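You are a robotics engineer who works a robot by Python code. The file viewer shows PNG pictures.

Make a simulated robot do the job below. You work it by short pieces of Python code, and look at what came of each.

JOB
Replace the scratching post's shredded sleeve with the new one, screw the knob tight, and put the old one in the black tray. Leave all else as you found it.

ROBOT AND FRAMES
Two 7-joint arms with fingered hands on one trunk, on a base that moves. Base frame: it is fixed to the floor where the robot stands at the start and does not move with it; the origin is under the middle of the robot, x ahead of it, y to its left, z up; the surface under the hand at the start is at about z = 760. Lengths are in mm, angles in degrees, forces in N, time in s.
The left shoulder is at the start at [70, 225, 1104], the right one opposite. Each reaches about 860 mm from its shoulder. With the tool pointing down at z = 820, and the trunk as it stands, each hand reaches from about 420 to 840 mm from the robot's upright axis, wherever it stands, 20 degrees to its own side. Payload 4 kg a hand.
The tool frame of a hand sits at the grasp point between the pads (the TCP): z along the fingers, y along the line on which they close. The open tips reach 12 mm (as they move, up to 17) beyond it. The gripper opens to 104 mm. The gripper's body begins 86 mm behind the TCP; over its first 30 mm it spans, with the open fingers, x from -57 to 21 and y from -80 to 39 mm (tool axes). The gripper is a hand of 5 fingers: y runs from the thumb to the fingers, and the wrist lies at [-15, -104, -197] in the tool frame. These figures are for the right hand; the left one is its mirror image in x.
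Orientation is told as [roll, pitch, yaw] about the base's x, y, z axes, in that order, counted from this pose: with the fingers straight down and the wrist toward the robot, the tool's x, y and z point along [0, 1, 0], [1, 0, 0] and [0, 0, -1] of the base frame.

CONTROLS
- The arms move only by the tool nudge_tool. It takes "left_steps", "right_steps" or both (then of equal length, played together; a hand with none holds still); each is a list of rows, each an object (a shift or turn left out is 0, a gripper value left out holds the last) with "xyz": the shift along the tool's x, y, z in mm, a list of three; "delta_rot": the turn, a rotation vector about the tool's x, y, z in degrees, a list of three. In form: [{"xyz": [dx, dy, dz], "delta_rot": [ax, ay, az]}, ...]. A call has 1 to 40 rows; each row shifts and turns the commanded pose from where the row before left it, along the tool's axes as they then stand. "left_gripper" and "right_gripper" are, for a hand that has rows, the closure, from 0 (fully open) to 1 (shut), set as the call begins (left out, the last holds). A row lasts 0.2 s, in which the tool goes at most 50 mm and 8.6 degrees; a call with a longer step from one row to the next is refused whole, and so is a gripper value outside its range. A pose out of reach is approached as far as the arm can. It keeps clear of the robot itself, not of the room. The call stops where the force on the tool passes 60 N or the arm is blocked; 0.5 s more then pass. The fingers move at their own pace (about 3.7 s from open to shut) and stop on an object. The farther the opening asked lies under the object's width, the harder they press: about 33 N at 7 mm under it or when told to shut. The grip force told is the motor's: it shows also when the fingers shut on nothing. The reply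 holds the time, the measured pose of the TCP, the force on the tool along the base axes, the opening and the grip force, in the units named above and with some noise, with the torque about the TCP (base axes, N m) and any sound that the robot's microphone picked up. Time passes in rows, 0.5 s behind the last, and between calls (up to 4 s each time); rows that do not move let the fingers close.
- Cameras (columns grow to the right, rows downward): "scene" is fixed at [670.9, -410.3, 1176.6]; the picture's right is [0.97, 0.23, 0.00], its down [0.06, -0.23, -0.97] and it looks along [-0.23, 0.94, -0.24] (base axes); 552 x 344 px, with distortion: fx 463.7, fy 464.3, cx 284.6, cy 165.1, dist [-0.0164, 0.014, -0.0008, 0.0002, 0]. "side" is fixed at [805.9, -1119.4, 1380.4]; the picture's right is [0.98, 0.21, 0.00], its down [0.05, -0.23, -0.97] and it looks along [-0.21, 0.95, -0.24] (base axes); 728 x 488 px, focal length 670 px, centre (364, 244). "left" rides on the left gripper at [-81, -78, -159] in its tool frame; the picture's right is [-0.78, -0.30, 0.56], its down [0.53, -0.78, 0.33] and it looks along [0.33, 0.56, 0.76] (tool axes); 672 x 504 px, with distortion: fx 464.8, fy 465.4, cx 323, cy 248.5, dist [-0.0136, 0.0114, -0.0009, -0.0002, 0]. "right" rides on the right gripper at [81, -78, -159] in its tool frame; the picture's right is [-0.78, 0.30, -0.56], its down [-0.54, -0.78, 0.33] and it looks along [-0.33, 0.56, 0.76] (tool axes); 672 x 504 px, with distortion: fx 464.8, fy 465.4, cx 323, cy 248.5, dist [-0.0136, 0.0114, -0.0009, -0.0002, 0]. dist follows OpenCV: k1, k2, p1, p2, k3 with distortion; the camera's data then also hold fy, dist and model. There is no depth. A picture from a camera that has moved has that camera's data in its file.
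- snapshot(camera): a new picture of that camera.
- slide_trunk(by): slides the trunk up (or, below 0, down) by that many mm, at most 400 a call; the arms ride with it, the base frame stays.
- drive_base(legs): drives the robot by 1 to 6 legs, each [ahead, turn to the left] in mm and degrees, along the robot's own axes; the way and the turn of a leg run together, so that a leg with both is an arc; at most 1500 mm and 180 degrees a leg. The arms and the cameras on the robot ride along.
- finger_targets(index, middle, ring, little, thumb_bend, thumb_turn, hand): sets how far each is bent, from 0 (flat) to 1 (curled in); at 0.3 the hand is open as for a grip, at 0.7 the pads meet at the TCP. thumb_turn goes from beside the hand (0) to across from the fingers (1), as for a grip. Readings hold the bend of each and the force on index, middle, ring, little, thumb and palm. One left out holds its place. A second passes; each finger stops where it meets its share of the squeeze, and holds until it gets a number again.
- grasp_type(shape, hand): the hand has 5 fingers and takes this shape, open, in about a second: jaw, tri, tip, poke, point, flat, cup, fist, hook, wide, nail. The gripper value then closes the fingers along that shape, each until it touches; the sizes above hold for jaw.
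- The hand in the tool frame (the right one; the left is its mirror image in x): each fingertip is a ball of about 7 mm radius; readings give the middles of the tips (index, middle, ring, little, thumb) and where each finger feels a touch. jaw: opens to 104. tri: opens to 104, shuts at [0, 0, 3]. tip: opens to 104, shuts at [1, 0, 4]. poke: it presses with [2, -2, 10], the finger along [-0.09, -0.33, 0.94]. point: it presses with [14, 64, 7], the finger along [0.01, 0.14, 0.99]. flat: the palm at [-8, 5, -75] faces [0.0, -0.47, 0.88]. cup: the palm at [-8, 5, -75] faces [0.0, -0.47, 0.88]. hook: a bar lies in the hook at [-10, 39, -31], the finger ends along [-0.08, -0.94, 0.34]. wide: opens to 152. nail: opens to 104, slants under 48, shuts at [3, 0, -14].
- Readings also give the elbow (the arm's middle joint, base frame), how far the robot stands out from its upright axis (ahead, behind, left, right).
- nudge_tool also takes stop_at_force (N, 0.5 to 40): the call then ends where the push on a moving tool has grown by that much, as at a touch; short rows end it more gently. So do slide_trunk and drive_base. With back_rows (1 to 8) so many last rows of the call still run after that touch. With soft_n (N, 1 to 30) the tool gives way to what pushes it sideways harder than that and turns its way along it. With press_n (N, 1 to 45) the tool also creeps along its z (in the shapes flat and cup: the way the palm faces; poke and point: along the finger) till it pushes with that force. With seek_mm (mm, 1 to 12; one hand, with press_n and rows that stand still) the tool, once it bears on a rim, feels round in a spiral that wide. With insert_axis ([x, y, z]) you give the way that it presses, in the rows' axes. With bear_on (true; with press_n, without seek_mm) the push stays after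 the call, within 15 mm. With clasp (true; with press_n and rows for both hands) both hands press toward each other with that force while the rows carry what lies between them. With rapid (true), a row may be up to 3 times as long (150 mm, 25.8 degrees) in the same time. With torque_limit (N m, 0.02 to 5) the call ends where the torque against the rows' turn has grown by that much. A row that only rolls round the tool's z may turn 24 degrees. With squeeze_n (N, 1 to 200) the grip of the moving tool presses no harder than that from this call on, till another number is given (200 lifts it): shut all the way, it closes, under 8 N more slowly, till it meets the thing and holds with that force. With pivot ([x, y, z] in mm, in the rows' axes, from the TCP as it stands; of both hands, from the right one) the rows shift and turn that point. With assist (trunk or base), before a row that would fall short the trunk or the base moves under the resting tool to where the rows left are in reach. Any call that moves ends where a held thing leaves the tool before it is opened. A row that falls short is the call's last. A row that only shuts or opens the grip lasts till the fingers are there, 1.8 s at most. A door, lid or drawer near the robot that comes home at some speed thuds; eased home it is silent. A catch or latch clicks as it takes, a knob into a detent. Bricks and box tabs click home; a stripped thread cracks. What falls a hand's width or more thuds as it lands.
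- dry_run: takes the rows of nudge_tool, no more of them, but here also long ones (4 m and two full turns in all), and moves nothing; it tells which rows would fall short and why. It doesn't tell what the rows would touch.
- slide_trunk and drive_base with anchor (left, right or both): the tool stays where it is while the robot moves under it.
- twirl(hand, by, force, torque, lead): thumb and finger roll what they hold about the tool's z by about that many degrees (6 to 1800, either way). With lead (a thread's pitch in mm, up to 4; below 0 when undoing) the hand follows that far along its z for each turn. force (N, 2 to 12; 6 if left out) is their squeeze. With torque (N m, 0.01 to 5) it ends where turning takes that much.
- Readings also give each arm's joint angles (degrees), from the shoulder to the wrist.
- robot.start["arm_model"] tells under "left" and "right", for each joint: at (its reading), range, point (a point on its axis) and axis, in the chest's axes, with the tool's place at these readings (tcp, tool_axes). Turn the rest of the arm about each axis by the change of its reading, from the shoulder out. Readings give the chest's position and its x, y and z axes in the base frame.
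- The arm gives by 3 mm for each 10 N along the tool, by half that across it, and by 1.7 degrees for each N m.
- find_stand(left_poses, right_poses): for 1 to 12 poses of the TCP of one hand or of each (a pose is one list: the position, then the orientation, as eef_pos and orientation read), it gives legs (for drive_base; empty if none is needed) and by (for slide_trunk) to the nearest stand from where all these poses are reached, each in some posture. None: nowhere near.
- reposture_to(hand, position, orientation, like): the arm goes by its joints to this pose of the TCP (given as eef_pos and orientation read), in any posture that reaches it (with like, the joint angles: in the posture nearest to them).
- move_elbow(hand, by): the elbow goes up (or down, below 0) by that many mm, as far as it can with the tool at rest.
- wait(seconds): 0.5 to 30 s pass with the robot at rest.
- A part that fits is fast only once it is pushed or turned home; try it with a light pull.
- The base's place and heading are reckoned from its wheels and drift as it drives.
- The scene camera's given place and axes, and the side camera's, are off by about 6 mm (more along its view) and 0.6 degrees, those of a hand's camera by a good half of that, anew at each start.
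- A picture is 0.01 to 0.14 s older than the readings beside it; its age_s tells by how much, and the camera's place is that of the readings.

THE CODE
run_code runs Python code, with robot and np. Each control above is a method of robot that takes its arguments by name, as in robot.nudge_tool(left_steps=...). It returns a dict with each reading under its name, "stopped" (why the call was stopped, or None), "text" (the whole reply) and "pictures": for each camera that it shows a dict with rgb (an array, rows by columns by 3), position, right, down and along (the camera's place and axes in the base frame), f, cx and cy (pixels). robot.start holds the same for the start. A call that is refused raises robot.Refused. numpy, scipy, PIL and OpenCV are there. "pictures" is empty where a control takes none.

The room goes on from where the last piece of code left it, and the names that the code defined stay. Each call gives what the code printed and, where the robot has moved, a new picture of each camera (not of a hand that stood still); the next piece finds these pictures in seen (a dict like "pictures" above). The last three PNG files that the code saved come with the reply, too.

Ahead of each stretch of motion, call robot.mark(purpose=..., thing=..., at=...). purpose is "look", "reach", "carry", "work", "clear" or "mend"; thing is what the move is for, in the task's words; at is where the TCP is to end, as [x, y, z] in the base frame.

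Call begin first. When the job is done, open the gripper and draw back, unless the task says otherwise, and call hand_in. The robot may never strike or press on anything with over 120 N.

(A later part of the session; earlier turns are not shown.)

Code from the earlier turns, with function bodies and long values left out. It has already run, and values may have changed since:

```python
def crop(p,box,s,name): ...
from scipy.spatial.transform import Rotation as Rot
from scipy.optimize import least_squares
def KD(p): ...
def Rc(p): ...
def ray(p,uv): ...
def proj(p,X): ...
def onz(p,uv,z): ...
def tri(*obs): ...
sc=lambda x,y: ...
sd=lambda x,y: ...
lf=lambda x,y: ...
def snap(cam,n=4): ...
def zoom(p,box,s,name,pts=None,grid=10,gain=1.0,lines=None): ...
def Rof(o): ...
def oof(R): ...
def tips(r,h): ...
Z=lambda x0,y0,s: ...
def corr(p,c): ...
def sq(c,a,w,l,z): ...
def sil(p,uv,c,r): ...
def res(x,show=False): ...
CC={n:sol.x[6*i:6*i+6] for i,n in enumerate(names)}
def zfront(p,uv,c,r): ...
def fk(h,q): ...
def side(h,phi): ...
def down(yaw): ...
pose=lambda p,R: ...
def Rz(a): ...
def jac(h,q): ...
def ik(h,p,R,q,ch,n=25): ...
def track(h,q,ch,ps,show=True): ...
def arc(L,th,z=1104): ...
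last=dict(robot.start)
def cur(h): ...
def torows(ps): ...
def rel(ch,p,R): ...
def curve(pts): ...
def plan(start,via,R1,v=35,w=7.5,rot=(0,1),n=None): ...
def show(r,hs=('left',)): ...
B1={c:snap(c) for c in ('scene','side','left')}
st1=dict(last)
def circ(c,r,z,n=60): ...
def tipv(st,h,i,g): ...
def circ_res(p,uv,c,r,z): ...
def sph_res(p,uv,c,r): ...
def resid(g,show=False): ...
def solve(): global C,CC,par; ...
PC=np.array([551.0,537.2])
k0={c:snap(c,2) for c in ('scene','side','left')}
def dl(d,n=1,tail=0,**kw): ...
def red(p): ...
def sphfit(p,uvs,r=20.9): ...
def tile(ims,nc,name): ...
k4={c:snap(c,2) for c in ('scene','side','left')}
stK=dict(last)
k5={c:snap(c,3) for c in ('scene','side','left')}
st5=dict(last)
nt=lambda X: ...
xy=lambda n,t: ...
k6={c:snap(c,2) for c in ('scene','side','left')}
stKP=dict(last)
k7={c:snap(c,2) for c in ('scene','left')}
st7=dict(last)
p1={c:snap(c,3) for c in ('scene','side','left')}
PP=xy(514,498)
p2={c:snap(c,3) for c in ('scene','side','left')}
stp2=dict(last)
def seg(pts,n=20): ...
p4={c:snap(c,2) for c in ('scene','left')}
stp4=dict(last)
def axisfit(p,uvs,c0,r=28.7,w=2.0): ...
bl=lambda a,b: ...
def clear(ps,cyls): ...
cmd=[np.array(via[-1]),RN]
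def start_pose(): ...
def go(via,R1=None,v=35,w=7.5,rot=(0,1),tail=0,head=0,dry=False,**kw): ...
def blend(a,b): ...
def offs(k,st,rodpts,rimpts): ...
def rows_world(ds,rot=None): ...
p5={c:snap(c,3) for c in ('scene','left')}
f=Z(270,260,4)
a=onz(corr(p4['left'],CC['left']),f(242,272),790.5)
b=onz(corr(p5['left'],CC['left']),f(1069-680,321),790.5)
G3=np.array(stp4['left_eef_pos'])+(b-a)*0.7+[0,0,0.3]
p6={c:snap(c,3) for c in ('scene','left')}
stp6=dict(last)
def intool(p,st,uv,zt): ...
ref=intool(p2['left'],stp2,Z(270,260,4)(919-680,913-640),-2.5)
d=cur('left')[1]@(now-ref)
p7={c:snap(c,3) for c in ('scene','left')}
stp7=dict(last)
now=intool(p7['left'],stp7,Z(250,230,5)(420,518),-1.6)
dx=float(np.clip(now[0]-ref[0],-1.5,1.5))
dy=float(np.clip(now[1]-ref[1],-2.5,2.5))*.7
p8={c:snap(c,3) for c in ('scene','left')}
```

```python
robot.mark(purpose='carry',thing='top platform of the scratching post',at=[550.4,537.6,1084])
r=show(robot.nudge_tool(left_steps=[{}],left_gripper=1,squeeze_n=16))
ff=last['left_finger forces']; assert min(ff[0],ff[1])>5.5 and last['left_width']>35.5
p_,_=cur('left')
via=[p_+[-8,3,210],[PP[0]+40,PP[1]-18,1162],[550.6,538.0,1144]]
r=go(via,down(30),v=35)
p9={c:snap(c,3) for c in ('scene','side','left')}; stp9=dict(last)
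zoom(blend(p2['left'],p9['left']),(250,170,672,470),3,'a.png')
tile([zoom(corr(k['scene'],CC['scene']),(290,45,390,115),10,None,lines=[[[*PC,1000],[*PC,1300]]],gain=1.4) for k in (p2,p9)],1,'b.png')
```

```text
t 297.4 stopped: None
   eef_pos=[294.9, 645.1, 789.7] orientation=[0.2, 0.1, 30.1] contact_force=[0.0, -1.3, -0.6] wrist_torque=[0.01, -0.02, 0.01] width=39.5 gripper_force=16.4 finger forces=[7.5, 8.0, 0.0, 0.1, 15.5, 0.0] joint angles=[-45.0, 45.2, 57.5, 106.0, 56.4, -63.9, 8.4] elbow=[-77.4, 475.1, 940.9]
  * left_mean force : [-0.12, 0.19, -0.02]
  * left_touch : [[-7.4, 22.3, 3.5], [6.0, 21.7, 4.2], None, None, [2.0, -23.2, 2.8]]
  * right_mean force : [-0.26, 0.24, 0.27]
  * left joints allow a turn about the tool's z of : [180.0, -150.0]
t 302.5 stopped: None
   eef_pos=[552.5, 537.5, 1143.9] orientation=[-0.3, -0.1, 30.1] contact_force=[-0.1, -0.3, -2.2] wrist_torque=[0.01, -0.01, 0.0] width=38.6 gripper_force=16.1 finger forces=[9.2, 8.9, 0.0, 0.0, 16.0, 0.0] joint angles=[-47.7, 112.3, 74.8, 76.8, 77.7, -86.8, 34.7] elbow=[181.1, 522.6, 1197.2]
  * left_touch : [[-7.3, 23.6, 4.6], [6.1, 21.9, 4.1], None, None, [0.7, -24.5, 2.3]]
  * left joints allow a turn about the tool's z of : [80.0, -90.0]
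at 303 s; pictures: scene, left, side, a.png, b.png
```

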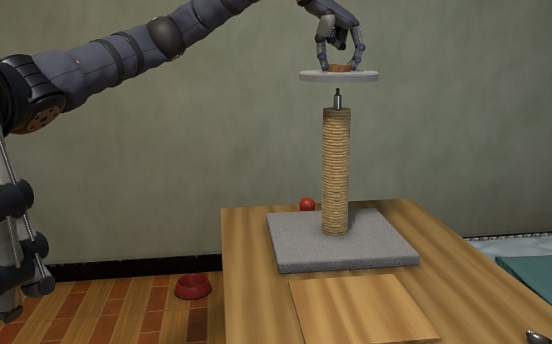

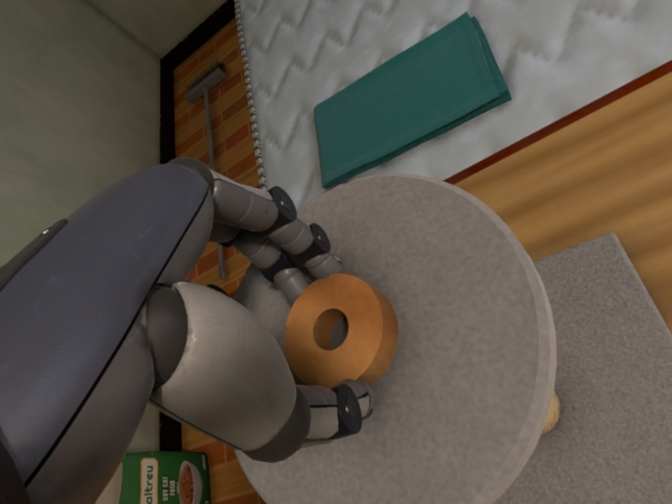

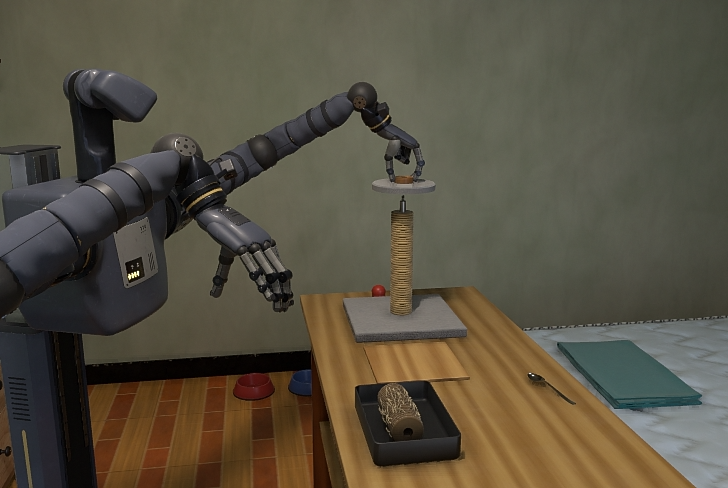

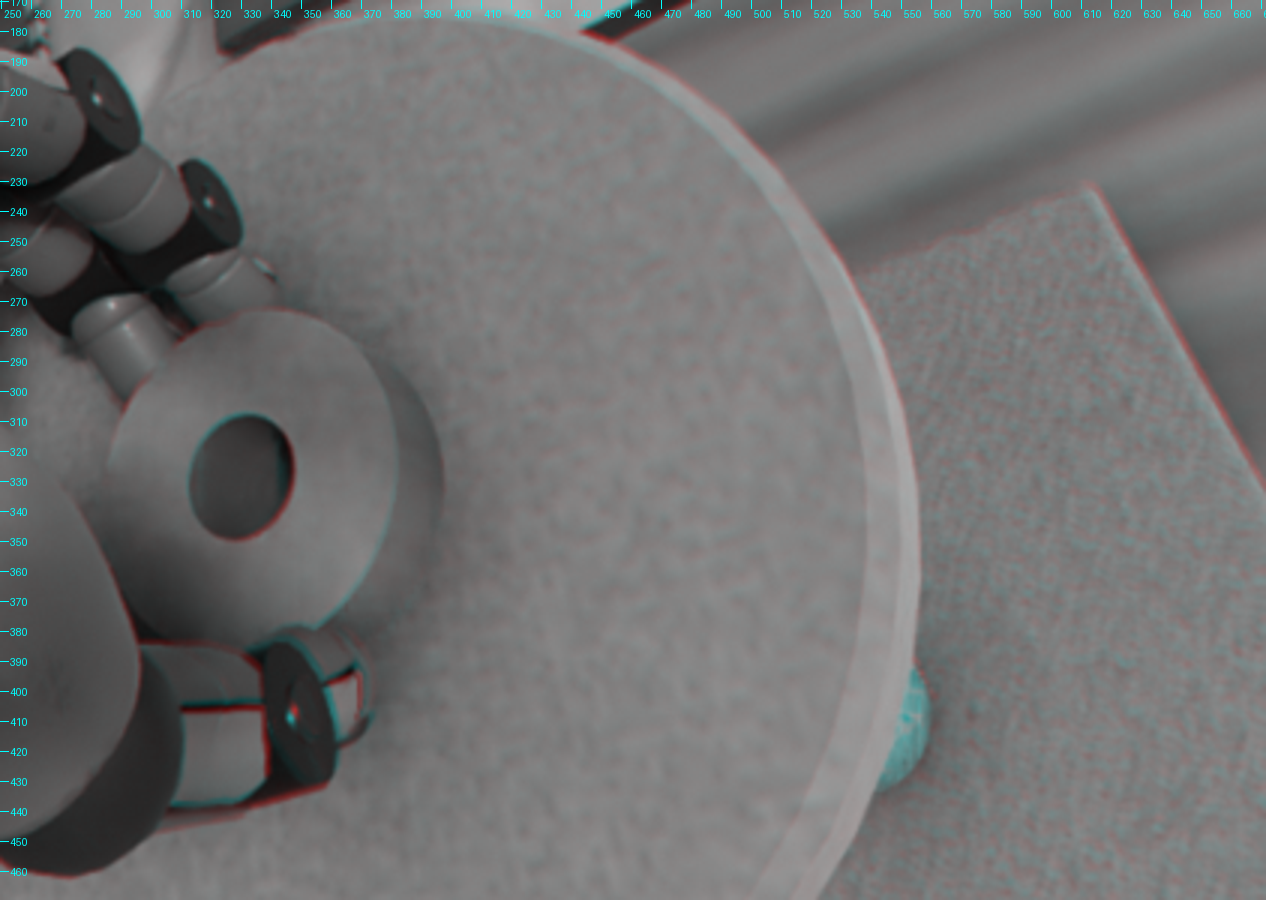

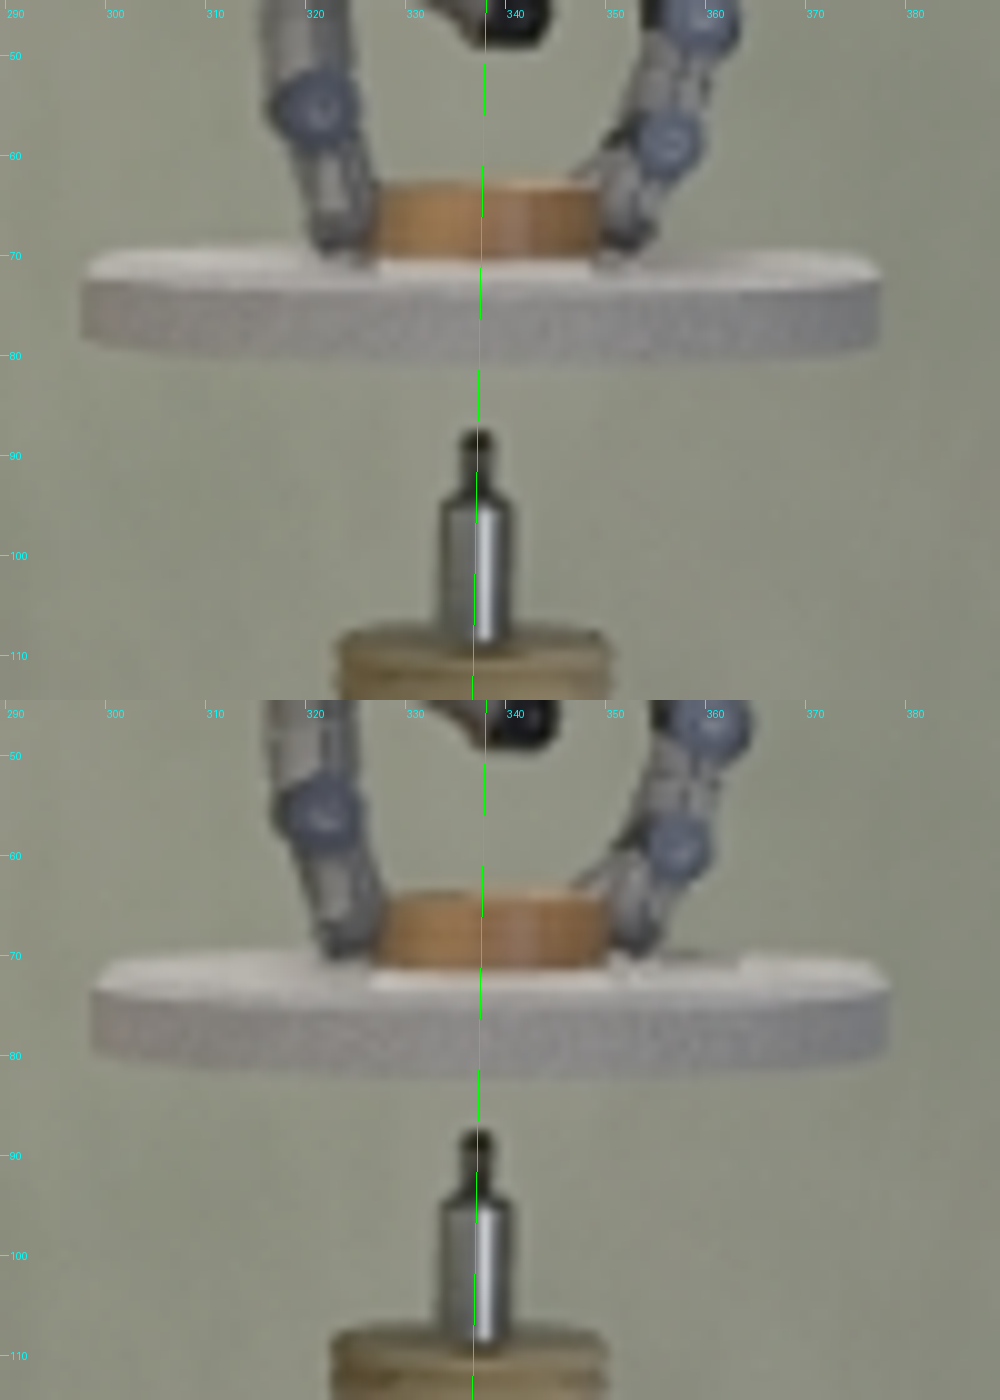

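```python
r=show(robot.nudge_tool(left_steps=rows_world([[-.8,.2,-4],[-.8,.2,-5]]+[[0,0,-5]]*9+[[0,0,-3]]*4),stop_at_force=5)); cmd[:]=None,None
p10={c:snap(c,3) for c in ('scene','left')}
tile([zoom(k['scene'],(290,65,390,125),10,None,gain=1.4) for k in (p1,p10)],1,'b.png')
```

```text
t 306.1 stopped: stopped in row 15 (left hand): the force on the tool changed by as much as was asked; the commanded pose now lies on the row's line, as far along as the tool got
   eef_pos=[550.1, 537.0, 1084.8] orientation=[-0.2, -0.1, 30.1] contact_force=[0.5, 1.1, -0.3] wrist_torque=[0.0, 0.01, -0.03] width=38.5 gripper_force=16.0 finger forces=[9.5, 8.7, 0.0, 0.0, 15.5, 0.0] joint angles=[-47.6, 107.4, 67.3, 84.4, 76.9, -80.2, 39.2] elbow=[163.6, 532.1, 1177.1]
  * left_touch : [[-6.5, 23.5, 3.5], [5.0, 21.8, 4.2], None, None, [1.3, -23.9, 2.3]]
  * left joints allow a turn about the tool's z of : [90.0, -100.0]
  * stopped in row 15 (left hand) : the force on the tool changed by as much as was asked; the commanded pose now lies on the row's line, as far along as the tool got
at 306 s; pictures: scene, left, side, b.png
```

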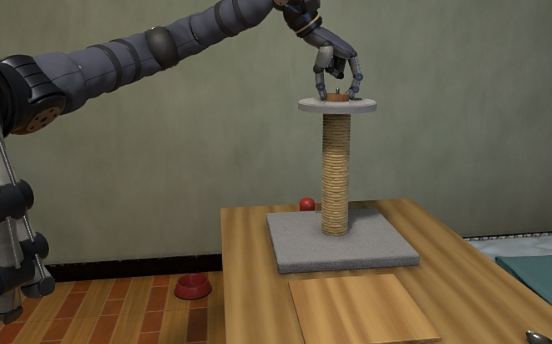

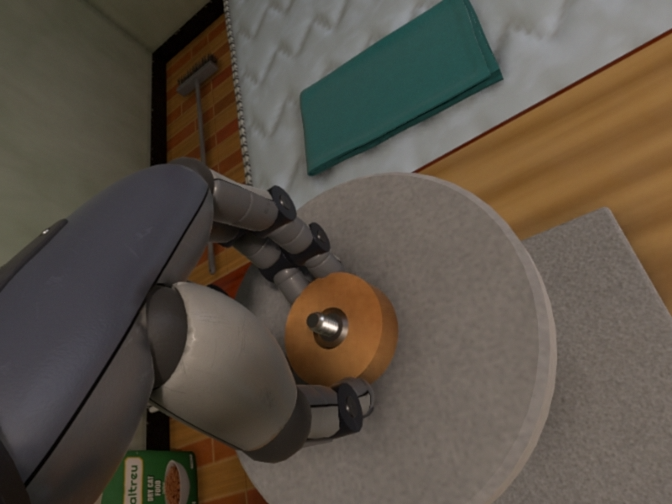

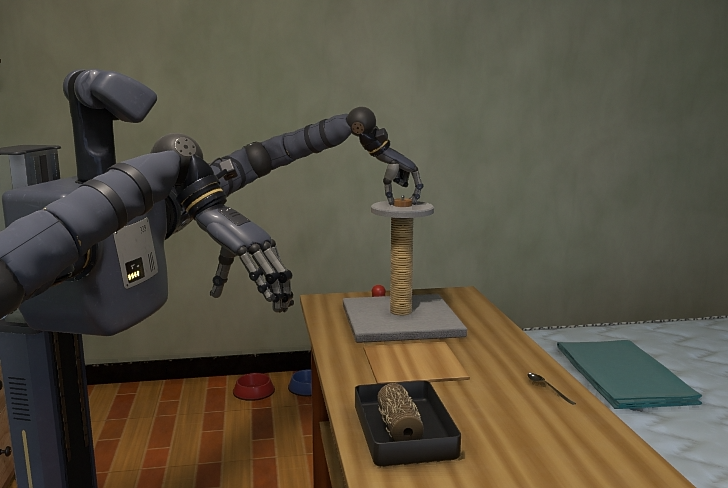

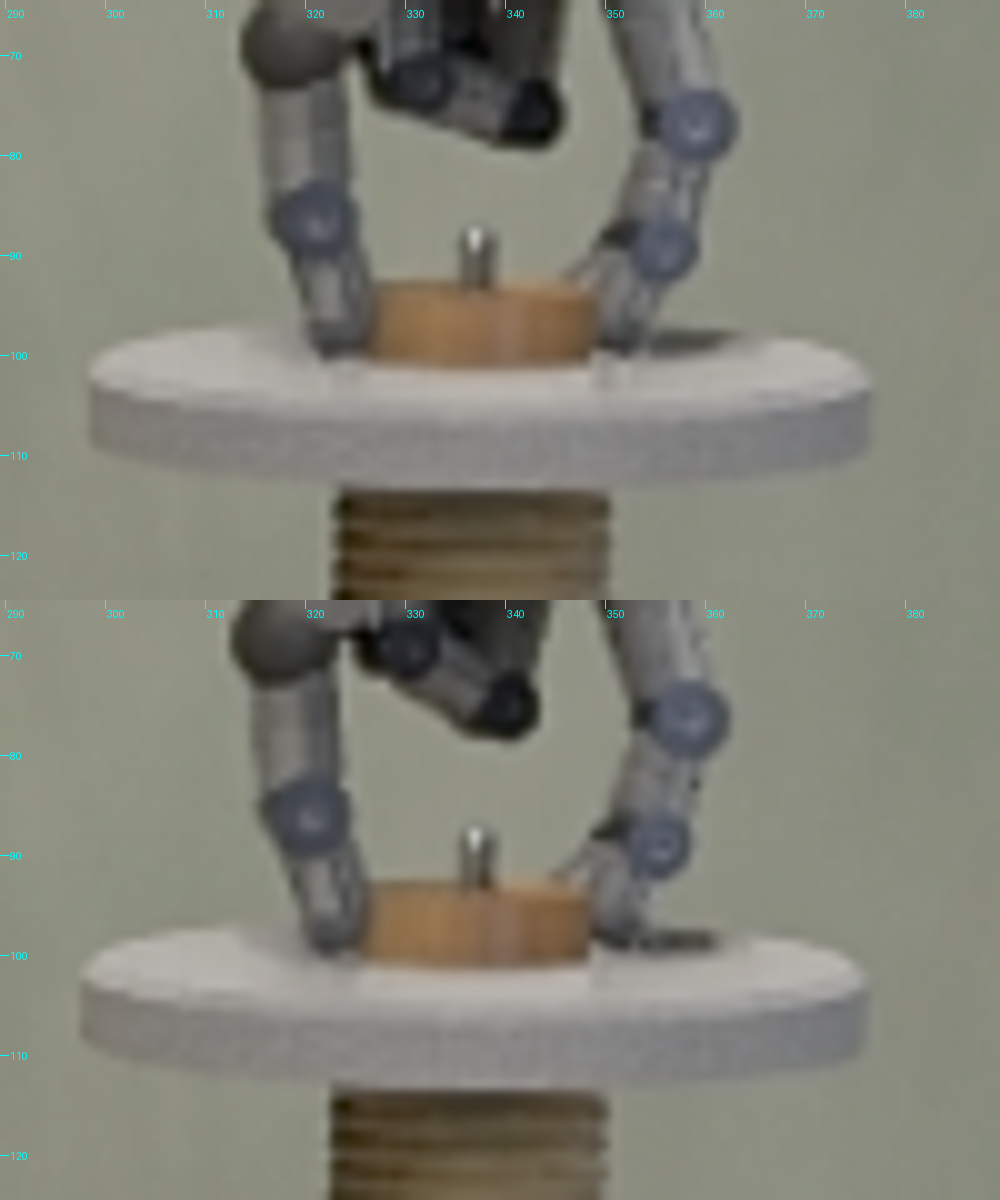

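```python
robot.mark(purpose='clear',thing='top platform of the scratching post',at=[550,537,1130])
r=show(robot.nudge_tool(left_steps=[{}],left_gripper=0.38))
GK=np.array([456.9,711.0,776]); RK=down(12)
p_,_=cur('left')
via=[p_+[0,0,62],[540,558,1140],[*GK[:2],1150],[*GK[:2],950],[*GK[:2],835]]
ps=plan(start_pose(),via,RK,v=40,rot=(0.05,.5))
print([(round(np.linalg.norm(p[:2]-PC)),round(p[2])) for p,R in ps])
print(robot.dry_run(left_steps=torows(ps+[(GK,RK),(GK+[0,0,350],RK),(np.r_[PC,1140],down(90)),(np.r_[PC,1105],down(90)),(np.r_[PC,1105],down(20)),(np.r_[PC,1105],down(-50))]))['text'])
```

```text
t 308.2 stopped: None
   eef_pos=[551.3, 538.0, 1084.0] orientation=[-0.2, -0.1, 30.1] contact_force=[-0.3, -0.8, 0.6] wrist_torque=[0.01, 0.02, 0.02] width=65.6 gripper_force=0.0 finger forces=[0.0, 0.0, 0.0, 0.0, 0.0, 0.1] joint angles=[-47.6, 107.3, 67.3, 84.2, 76.9, -80.0, 39.0] elbow=[160.0, 535.3, 1175.8]
  * left_mean force : [0.14, -0.07, 0.03]
  * right_mean force : [0.03, 0.11, 0.07]
  * left joints allow a turn about the tool's z of : [90.0, -100.0]
[(1, 1084), (1, 1090), (1, 1109), (7, 1140), (43, 1142), (80, 1143), (118, 1145), (155, 1139), (183, 1115), (195, 1079), (198, 1042), (198, 1004), (198, 967), (198, 929), (198, 891), (198, 860), (198, 841), (198, 835)]
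every row is in reach
left fingertips at the last pose, as now bent (base frame): [[568.0, 500.0, 1101.0], [582.0, 512.0, 1102.0], [564.0, 558.0, 1160.0], [572.0, 566.0, 1167.0], [524.0, 568.0, 1102.0]]
at 308 s; pictures: scene, left, side
```

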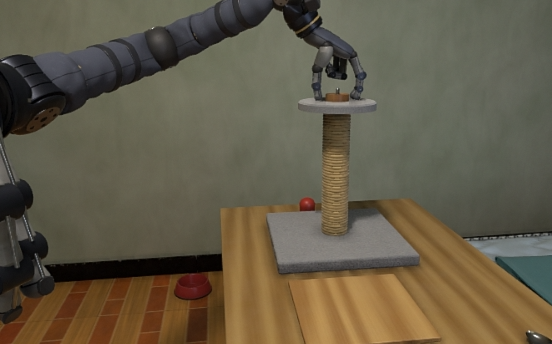

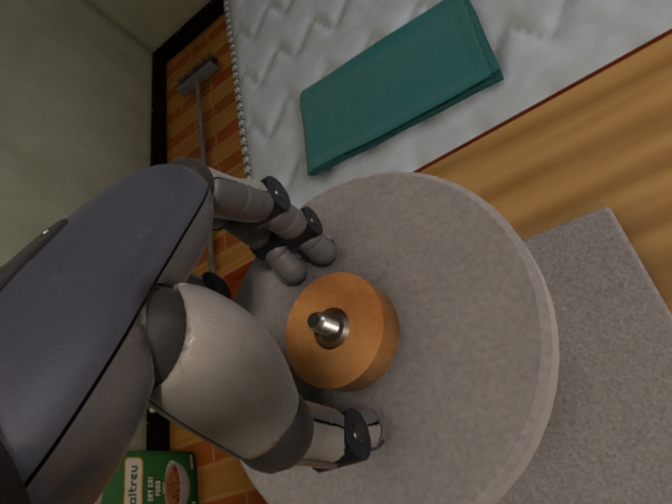

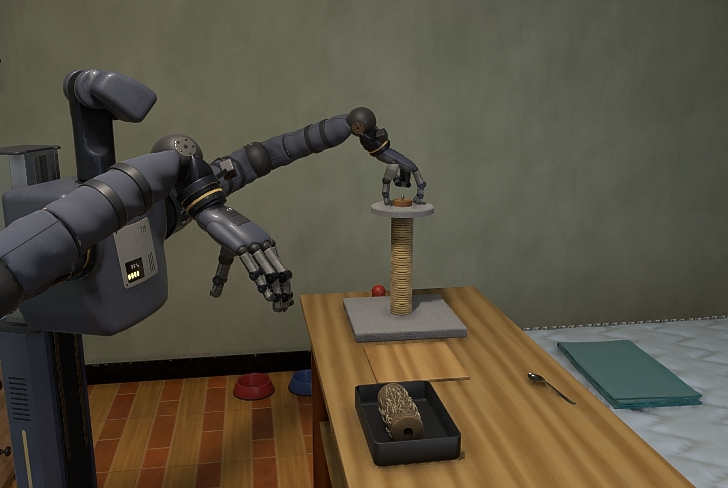

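```python
robot.mark(purpose='reach',thing='knob',at=list(GK))
r=go([p_+[0,0,50],[*GK[:2],1150],[*GK[:2],950],[*GK[:2],835]],RK,v=40,rot=(0.05,.5))
r=show(robot.grasp_type(shape='tip',hand='left'))
k8={c:snap(c,3) for c in ('scene','left')}; st8=dict(last)
zoom(k8['left'],(300,270,480,430),6,'a.png',gain=1.6)
```

```text
t 311.8 stopped: None
   eef_pos=[455.1, 711.4, 833.8] orientation=[0.0, 0.1, 12.0] contact_force=[0.3, 0.1, 0.0] wrist_torque=[-0.04, 0.01, -0.01] width=65.6 gripper_force=0.0 finger forces=[0.1, 0.0, 0.1, 0.1, 0.0, 0.0] joint angles=[-53.5, 89.1, 40.3, 65.5, 107.2, -42.3, -20.1] elbow=[84.4, 556.6, 1097.2]
  * left joints allow a turn about the tool's z of : [30.0, -110.0]
t 312.7 stopped: None
   eef_pos=[455.1, 711.2, 834.2] orientation=[0.0, 0.1, 12.0] contact_force=[0.0, 0.0, 0.2] wrist_torque=[0.0, -0.01, -0.02] width=103.2 gripper_force=0.0 finger forces=[0.1, 0.0, 0.1, 0.0, 0.0, 0.0] joint angles=[-53.5, 89.0, 40.4, 65.5, 107.1, -42.3, -20.0] elbow=[84.4, 556.6, 1097.2]
at 313 s; pictures: scene, left, side, a.png
```

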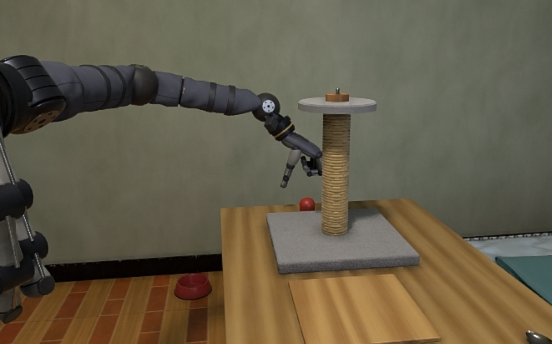

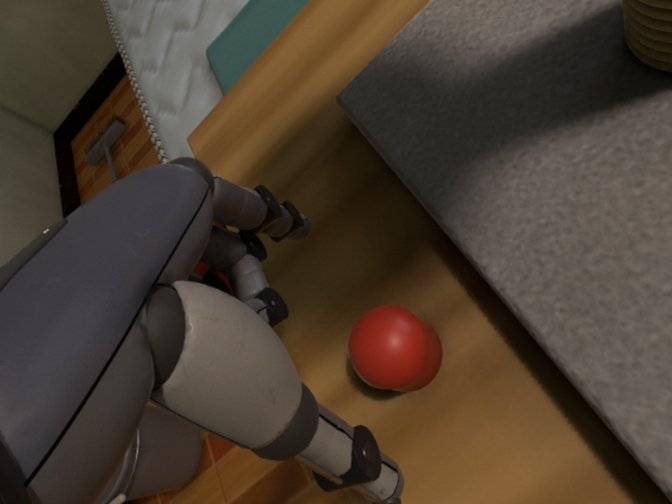

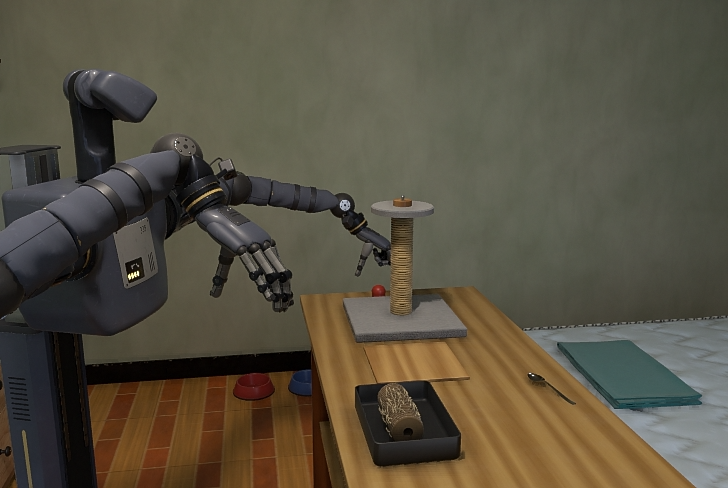

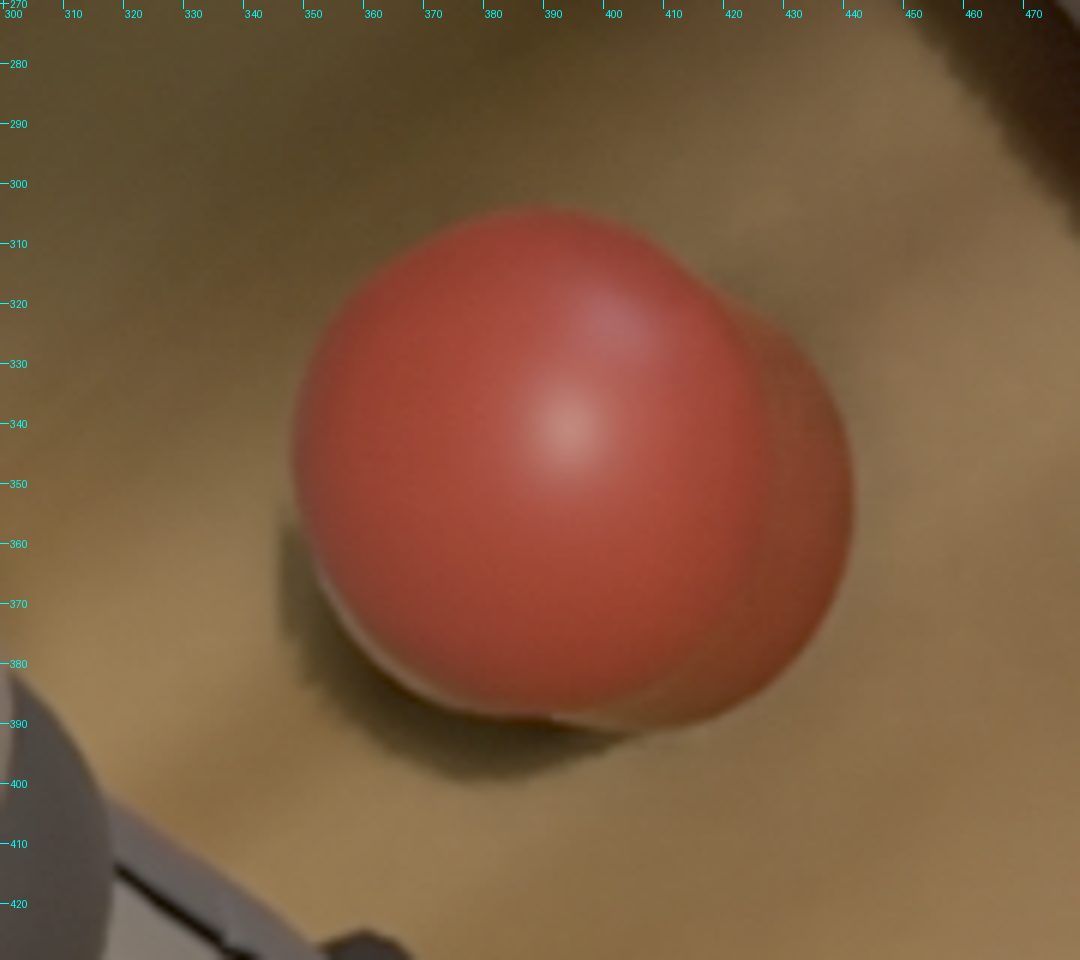

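```python
from scipy.ndimage import map_coordinates, gaussian_filter
def dome(p,c0,r0,angs):
    a=p['rgb'].astype(float); m=gaussian_filter((a[...,0]-a[...,1])/(a[...,0]+a[...,1]+5),.6); pts=[]
    for t in np.radians(angs):
        rr=np.arange(r0-9,r0+9,.2); u=c0[0]+rr*np.cos(t); v=c0[1]+rr*np.sin(t)
        s=map_coordinates(m,[v,u],order=3); i=np.gradient(s).argmin(); pts.append((u[i],v[i]))
    pts=np.array(pts); ds=np.array([ray(p,u)[1] for u in pts])
    s=least_squares(lambda x:(np.arccos(ds@ray(p,x[:2])[1])-x[2]/465)*465,[*c0,r0],loss='soft_l1',f_scale=.4)
    return s.x, np.median(abs(s.fun))
top=list(range(-135,-55,5)); bot=list(range(90,130,5))
for nm,k,st,c,r_,an,zt in [('k7',k7,st7,(322,325),51,top+bot,-7.5),('k6',k6,stKP,(322,325),51,top+list(range(165,180,5)),-6.5),('k4',k4,stK,(322,327),51,top+list(range(170,225,5)),-6.5),('k5',k5,st5,(322,322),51,top+list(range(175,225,5)),-6.5),('k8',k8,st8,(390,346),42,list(range(-270,-55,6)),-7.5+59.3)]:
    x,e=dome(k['left'],c,r_,an); t=intool(k['left'],st,x[:2],zt); print(nm,x,round(e,2),t,np.array(st['left_eef_pos'])+Rof(st['left_orientation'])@t)
```

```text
k7 [320.87 324.24  50.8 ] 0.5 [ 2.95  1.23 -7.5 ] [457.26 713.53 782.41]
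k6 [322.43 322.14  47.67] 0.78 [ 1.49  3.54 -6.5 ] [460.28 712.67 782.51]
k4 [330.71 334.08  54.31] 0.98 [-1.22 -4.9  -6.5 ] [ 553.11  530.49 1118.58]
k5 [325.64 323.61  49.93] 0.66 [ 0.33 -0.48 -6.5 ] [ 550.87  533.86 1151.89]
k8 [389.6  345.87  39.72] 0.33 [ 0.8   1.07 51.8 ] [455.89 712.19 782.4 ]
at 313 s; pictures: none, as the robot has not moved
```

```python
def domem(p,pts):
    ds=np.array([ray(p,u)[1] for u in pts])
    s=least_squares(lambda x:(np.arccos(ds@ray(p,x[:2])[1])-x[2]/465)*465,[*np.mean(pts,0),45]); return s.x,abs(s.fun).max()
def rep(nm,k,st,f,pts,zt):
    x,e=domem(k['left'],[f(*a) for a in pts]); t=intool(k['left'],st,x[:2],zt); print(nm,x,round(e,2),t,np.array(st['left_eef_pos'])+Rof(st['left_orientation'])@t); return t
t7=rep('k7',k7,st7,Z(200,200,4),[(510,294),(420,312),(350,360),(600,322),(470,710),(400,696)],-7.5)
t5=rep('k5',k5,st5,Z(260,260,6),[(400,64),(250,94),(130,203),(72,350),(520,106),(230,665)],-6.5)
t0=rep('k0',k0,dict(left_eef_pos=[552.7,537.2,1099.7],left_orientation=[.1,.1,14.8]),Z(200,200,4),[(515,311),(420,328),(340,390),(600,340),(470,730),(380,700)],-7.5)
t8=rep('k8',k8,st8,Z(300,270,6),[(291,450),(540,204),(520,717),(343,300),(340,622),(660,247)],51.8)
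tB=rep('B1',B1,st1,Z(260,200,4),[(293,590),(470,419),(340,472),(310,668),(400,432),(440,770),(530,433)],40.8)
```

```text
k7 [324.07 325.01  51.05] 1.04 [ 1.69  0.17 -7.5 ] [456.32 712.19 782.4 ]
k5 [323.19 322.88  51.42] 0.81 [ 1.28  0.39 -6.5 ] [ 549.74  534.46 1151.87]
k0 [324.17 329.38  51.05] 0.68 [-0.9  -0.92 -7.5 ] [ 552.05  536.09 1107.2 ]
k8 [388.89 346.12  40.35] 0.81 [ 1.2   1.14 51.8 ] [455.87 712.59 782.4 ]
B1 [375.81 347.68  41.95] 0.12 [ 1.58  1.13 40.8 ] [ 551.14  536.65 1107.2 ]
at 313 s; pictures: none, as the robot has not moved
```

```python
r=dl([0.7,0.2,-58],8,left_gripper=0.5); cmd[:]=None,None
k9={c:snap(c,3) for c in ('scene','left')}; st9=dict(last); print(last['left_fingertips'])
zoom(k9['left'],(200,200,460,440),4,'a.png',gain=1.4)
zoom(blend(k6['left'],k9['left']),(250,240,420,440),5,'b.png',gain=1.8)
```

```text
t 314.7 stopped: None
   eef_pos=[454.3, 713.0, 777.6] orientation=[0.0, 0.1, 12.0] contact_force=[0.2, 0.7, -0.3] wrist_torque=[0.03, 0.01, 0.01] width=50.8 gripper_force=0.1 finger forces=[0.1, 0.1, 0.0, 0.0, 0.0, 0.1] joint angles=[-60.7, 96.0, 27.1, 61.3, 132.4, -28.6, -33.4] elbow=[113.1, 552.2, 1113.1]
  * left joints allow a turn about the tool's z of : [0.0, 0.0]
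[[0.2, 32.9, 4.2], [8.7, -4.7, -46.3], [25.1, -6.9, -55.7], [36.5, -8.1, -61.1], [0.1, -34.3, 3.3]]
at 315 s; pictures: scene, left, side, a.png, b.png
```

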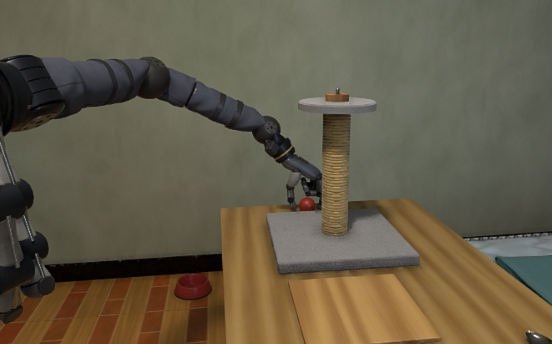

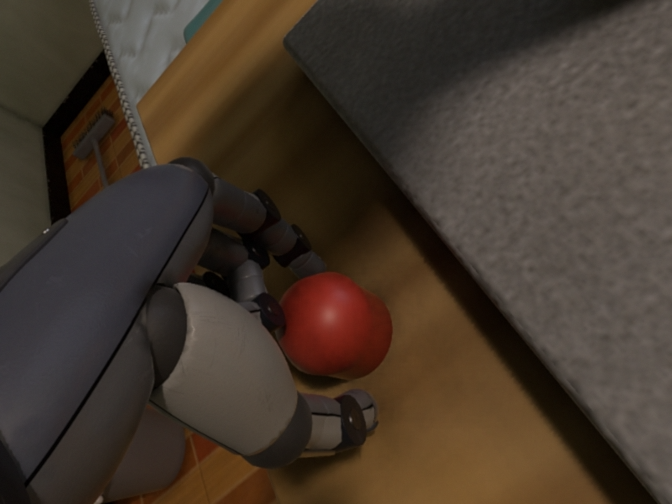

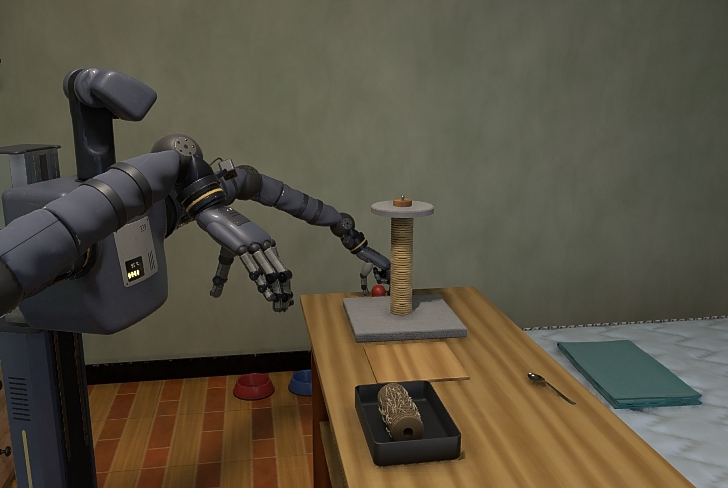

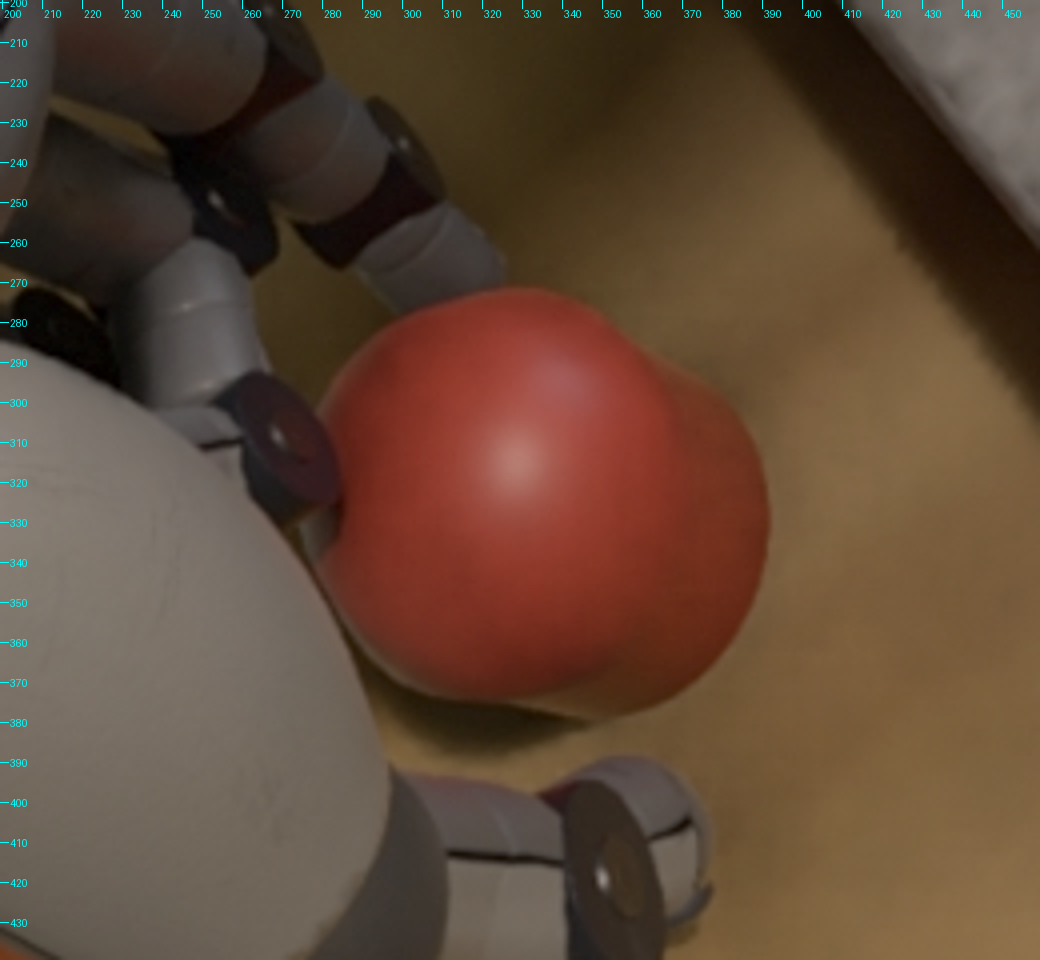

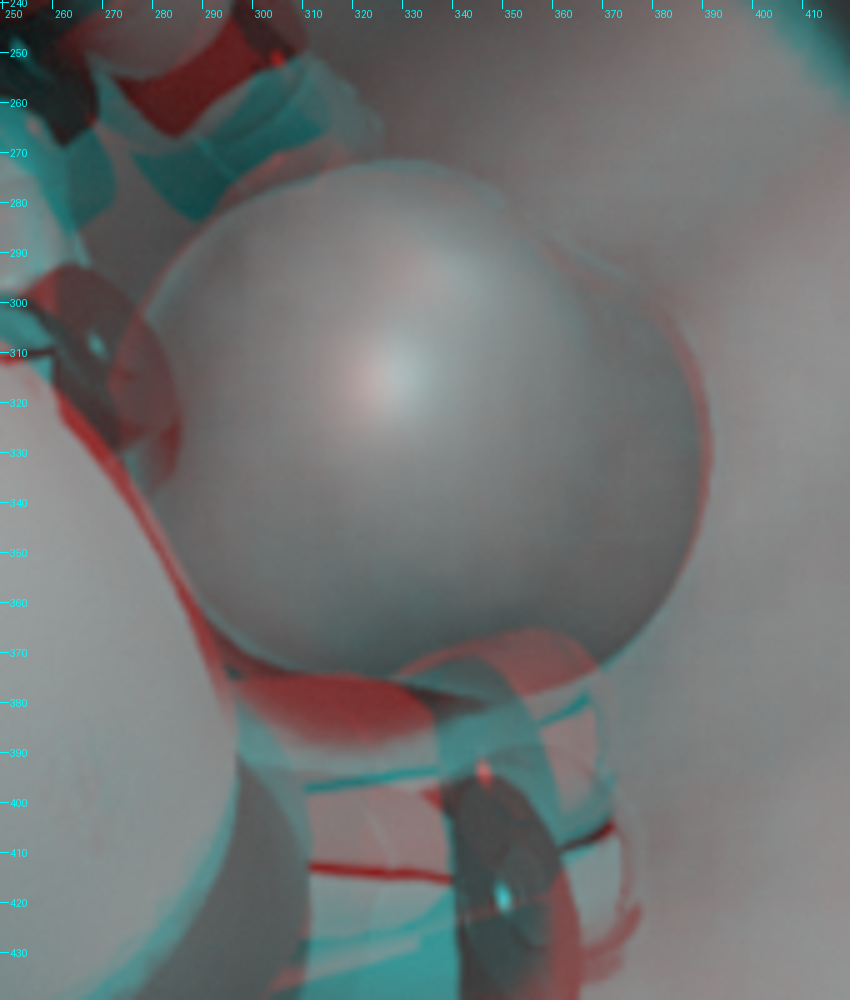

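```python
t9=rep('k9',k9,st9,Z(200,200,4),[(520,287),(430,305),(350,362),(600,312),(480,703),(400,684),(340,620)],-4.8)
r=show(robot.nudge_tool(left_steps=[dict(xyz=[0,1.5,1])]+[{}]*8,left_gripper=1,squeeze_n=7.5)); print(last['left_fingertips'])
k10={c:snap(c,3) for c in ('scene','left')}; st10=dict(last)
zoom(k10['left'],(250,240,420,440),5,'a.png',gain=1.6)
```

```text
k9 [326.12 323.23  50.94] 1.19 [-1.91  1.74 -4.8 ] [456.41 711.5  782.4 ]
t 316.6 stopped: None
   eef_pos=[457.6, 712.4, 775.6] orientation=[0.0, 0.1, 12.0] contact_force=[0.3, 0.1, 0.5] wrist_torque=[0.03, 0.02, -0.04] width=35.2 gripper_force=6.9 finger forces=[6.0, 0.0, 0.0, 0.0, 5.9, 0.0] joint angles=[-61.6, 96.5, 27.3, 61.1, 133.6, -28.2, -34.0] elbow=[120.1, 554.1, 1112.9]
  * left_mean force : [-0.08, 0.15, -0.08]
  * left_touch : [[-0.3, 20.0, 2.5], None, None, None, [-0.9, -19.1, 1.8]]
  * right_mean force : [-0.15, -0.11, -0.21]
  * left joints allow a turn about the tool's z of : [0.0, 0.0]
[[0.4, 23.4, 3.5], [9.8, -2.8, -56.2], [23.6, -6.3, -63.2], [35.8, -8.2, -68.5], [-0.8, -25.3, 3.0]]
at 317 s; pictures: scene, left, side, a.png
```

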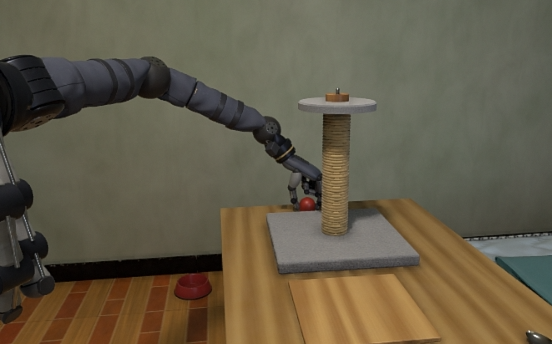

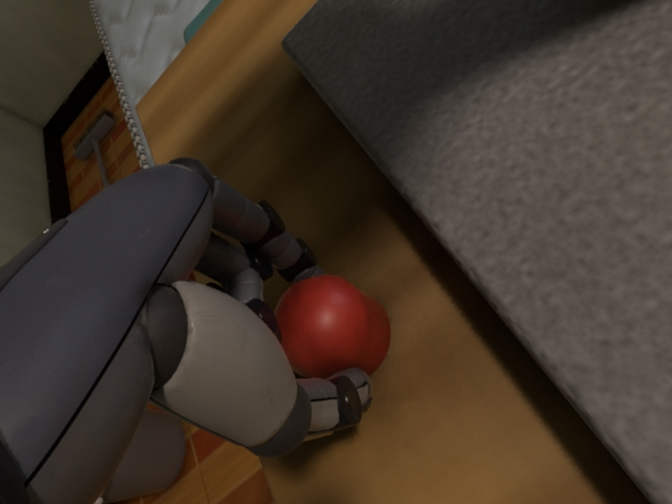

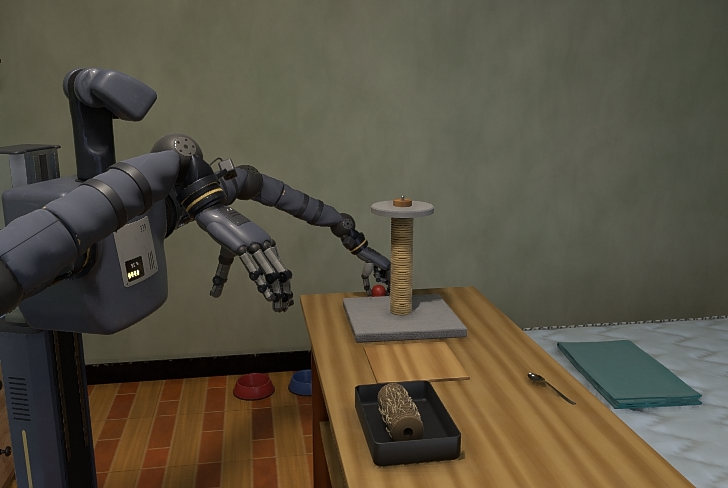

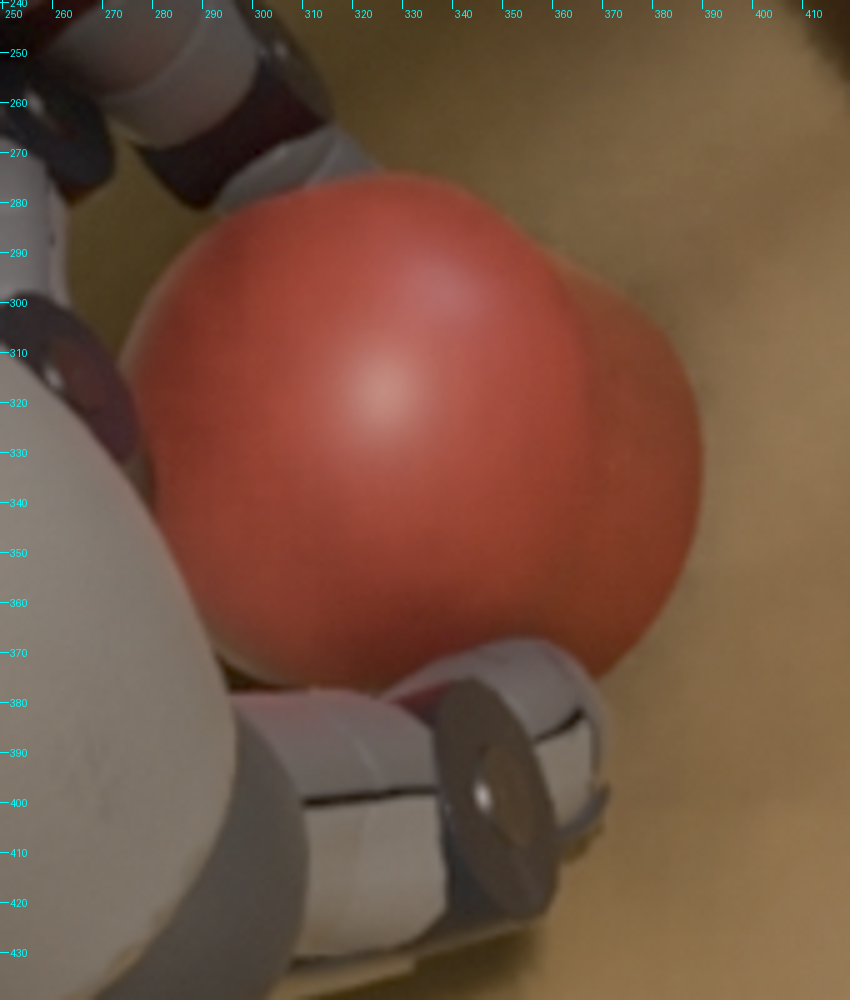

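```python
robot.mark(purpose='carry',thing='knob',at=[550.8,535.5,1107])
p_,_=cur('left')
via=[p_+[0,0,130],[*GK[:2],1170],[550.8,535.5,1140]]
ps=plan(start_pose(),via,down(100),v=42,w=8.4,rot=(.52,1))
# rotation only once the hand camera is above the platform; rows resampled so the rise is not slowed
def plan2(start,via,R1,rot,v=38,w=8):
    p0,Ra=start; c,s=curve([p0]+list(via)); rv=Rot.from_matrix(R1@Ra.T).as_rotvec(); f=np.clip((s/s[-1]-rot[0])/(rot[1]-rot[0]),0,1); f=f*f*(3-2*f)
    tt=np.r_[0,np.cumsum(np.hypot(np.diff(s)/v,np.diff(f)*np.degrees(np.linalg.norm(rv))/w))]
    m=int(np.ceil(tt[-1]))+3; u=(np.arange(m)+.5)/m; sp=np.minimum(1,np.minimum(u,1-u)/(3/m)); g=np.r_[0,np.cumsum(sp)]/sp.sum()*tt[-1]
    return [(np.array([np.interp(x,tt,c[:,i]) for i in range(3)]),Rot.from_rotvec(rv*np.interp(x,tt,f)).as_matrix()@Ra) for x in g]
ps=plan2(start_pose(),via,down(100),(.4,1))
print([(round(np.linalg.norm(p[:2]-PC)),round(p[2]),round(oof(R)[2])) for p,R in ps])
d=robot.dry_run(left_steps=torows(ps))['text']; print(d); assert 'every row' in d
r=show(robot.nudge_tool(left_steps=torows(ps),squeeze_n=12)); cmd[:]=ps[-1]
k11={c:snap(c,3) for c in ('scene','side','left')}; st11=dict(last)
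zoom(k11['left'],(260,260,480,440),6,'a.png',gain=1.8)
tile([zoom(corr(k['scene'],CC['scene']),(310,40,366,116),12,None,gain=1.4,grid=5,lines=[[[*PC,1000],[*PC,1300]]]) for k in (k5,k11)],2,'b.png')
```

```text
[(199, 776, 12), (199, 782, 12), (199, 801, 12), (199, 832, 12), (198, 869, 12), (198, 907, 12), (198, 944, 12), (198, 982, 12), (198, 1017, 14), (198, 1044, 20), (195, 1066, 26), (190, 1084, 33), (181, 1100, 40), (170, 1114, 47), (157, 1124, 54), (142, 1132, 61), (126, 1138, 68), (109, 1142, 75), (91, 1144, 82), (70, 1146, 88), (46, 1145, 94), (22, 1143, 99), (5, 1141, 100), (2, 1140, 100)]
every row is in reach
left fingertips at the last pose, as now bent (base frame): [[546.0, 558.0, 1136.0], [542.0, 530.0, 1196.0], [528.0, 524.0, 1203.0], [516.0, 521.0, 1209.0], [554.0, 510.0, 1137.0]]
t 321.5 stopped: None
   eef_pos=[550.9, 534.6, 1139.9] orientation=[-0.1, -0.1, 99.9] contact_force=[0.2, 0.4, -0.9] wrist_torque=[-0.02, -0.01, -0.02] width=33.3 gripper_force=12.2 finger forces=[11.2, 0.0, 0.0, 0.0, 11.0, 0.0] joint angles=[-40.8, 137.9, 39.8, 60.2, 88.3, -104.4, 97.3] elbow=[243.9, 436.3, 1287.9]
  * left_touch : [[-0.1, 20.0, 2.9], None, None, None, [-0.1, -19.3, 1.9]]
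  * left joints allow a turn about the tool's z of : [150.0, -20.0]
at 322 s; pictures: scene, left, side, a.png, b.png
```

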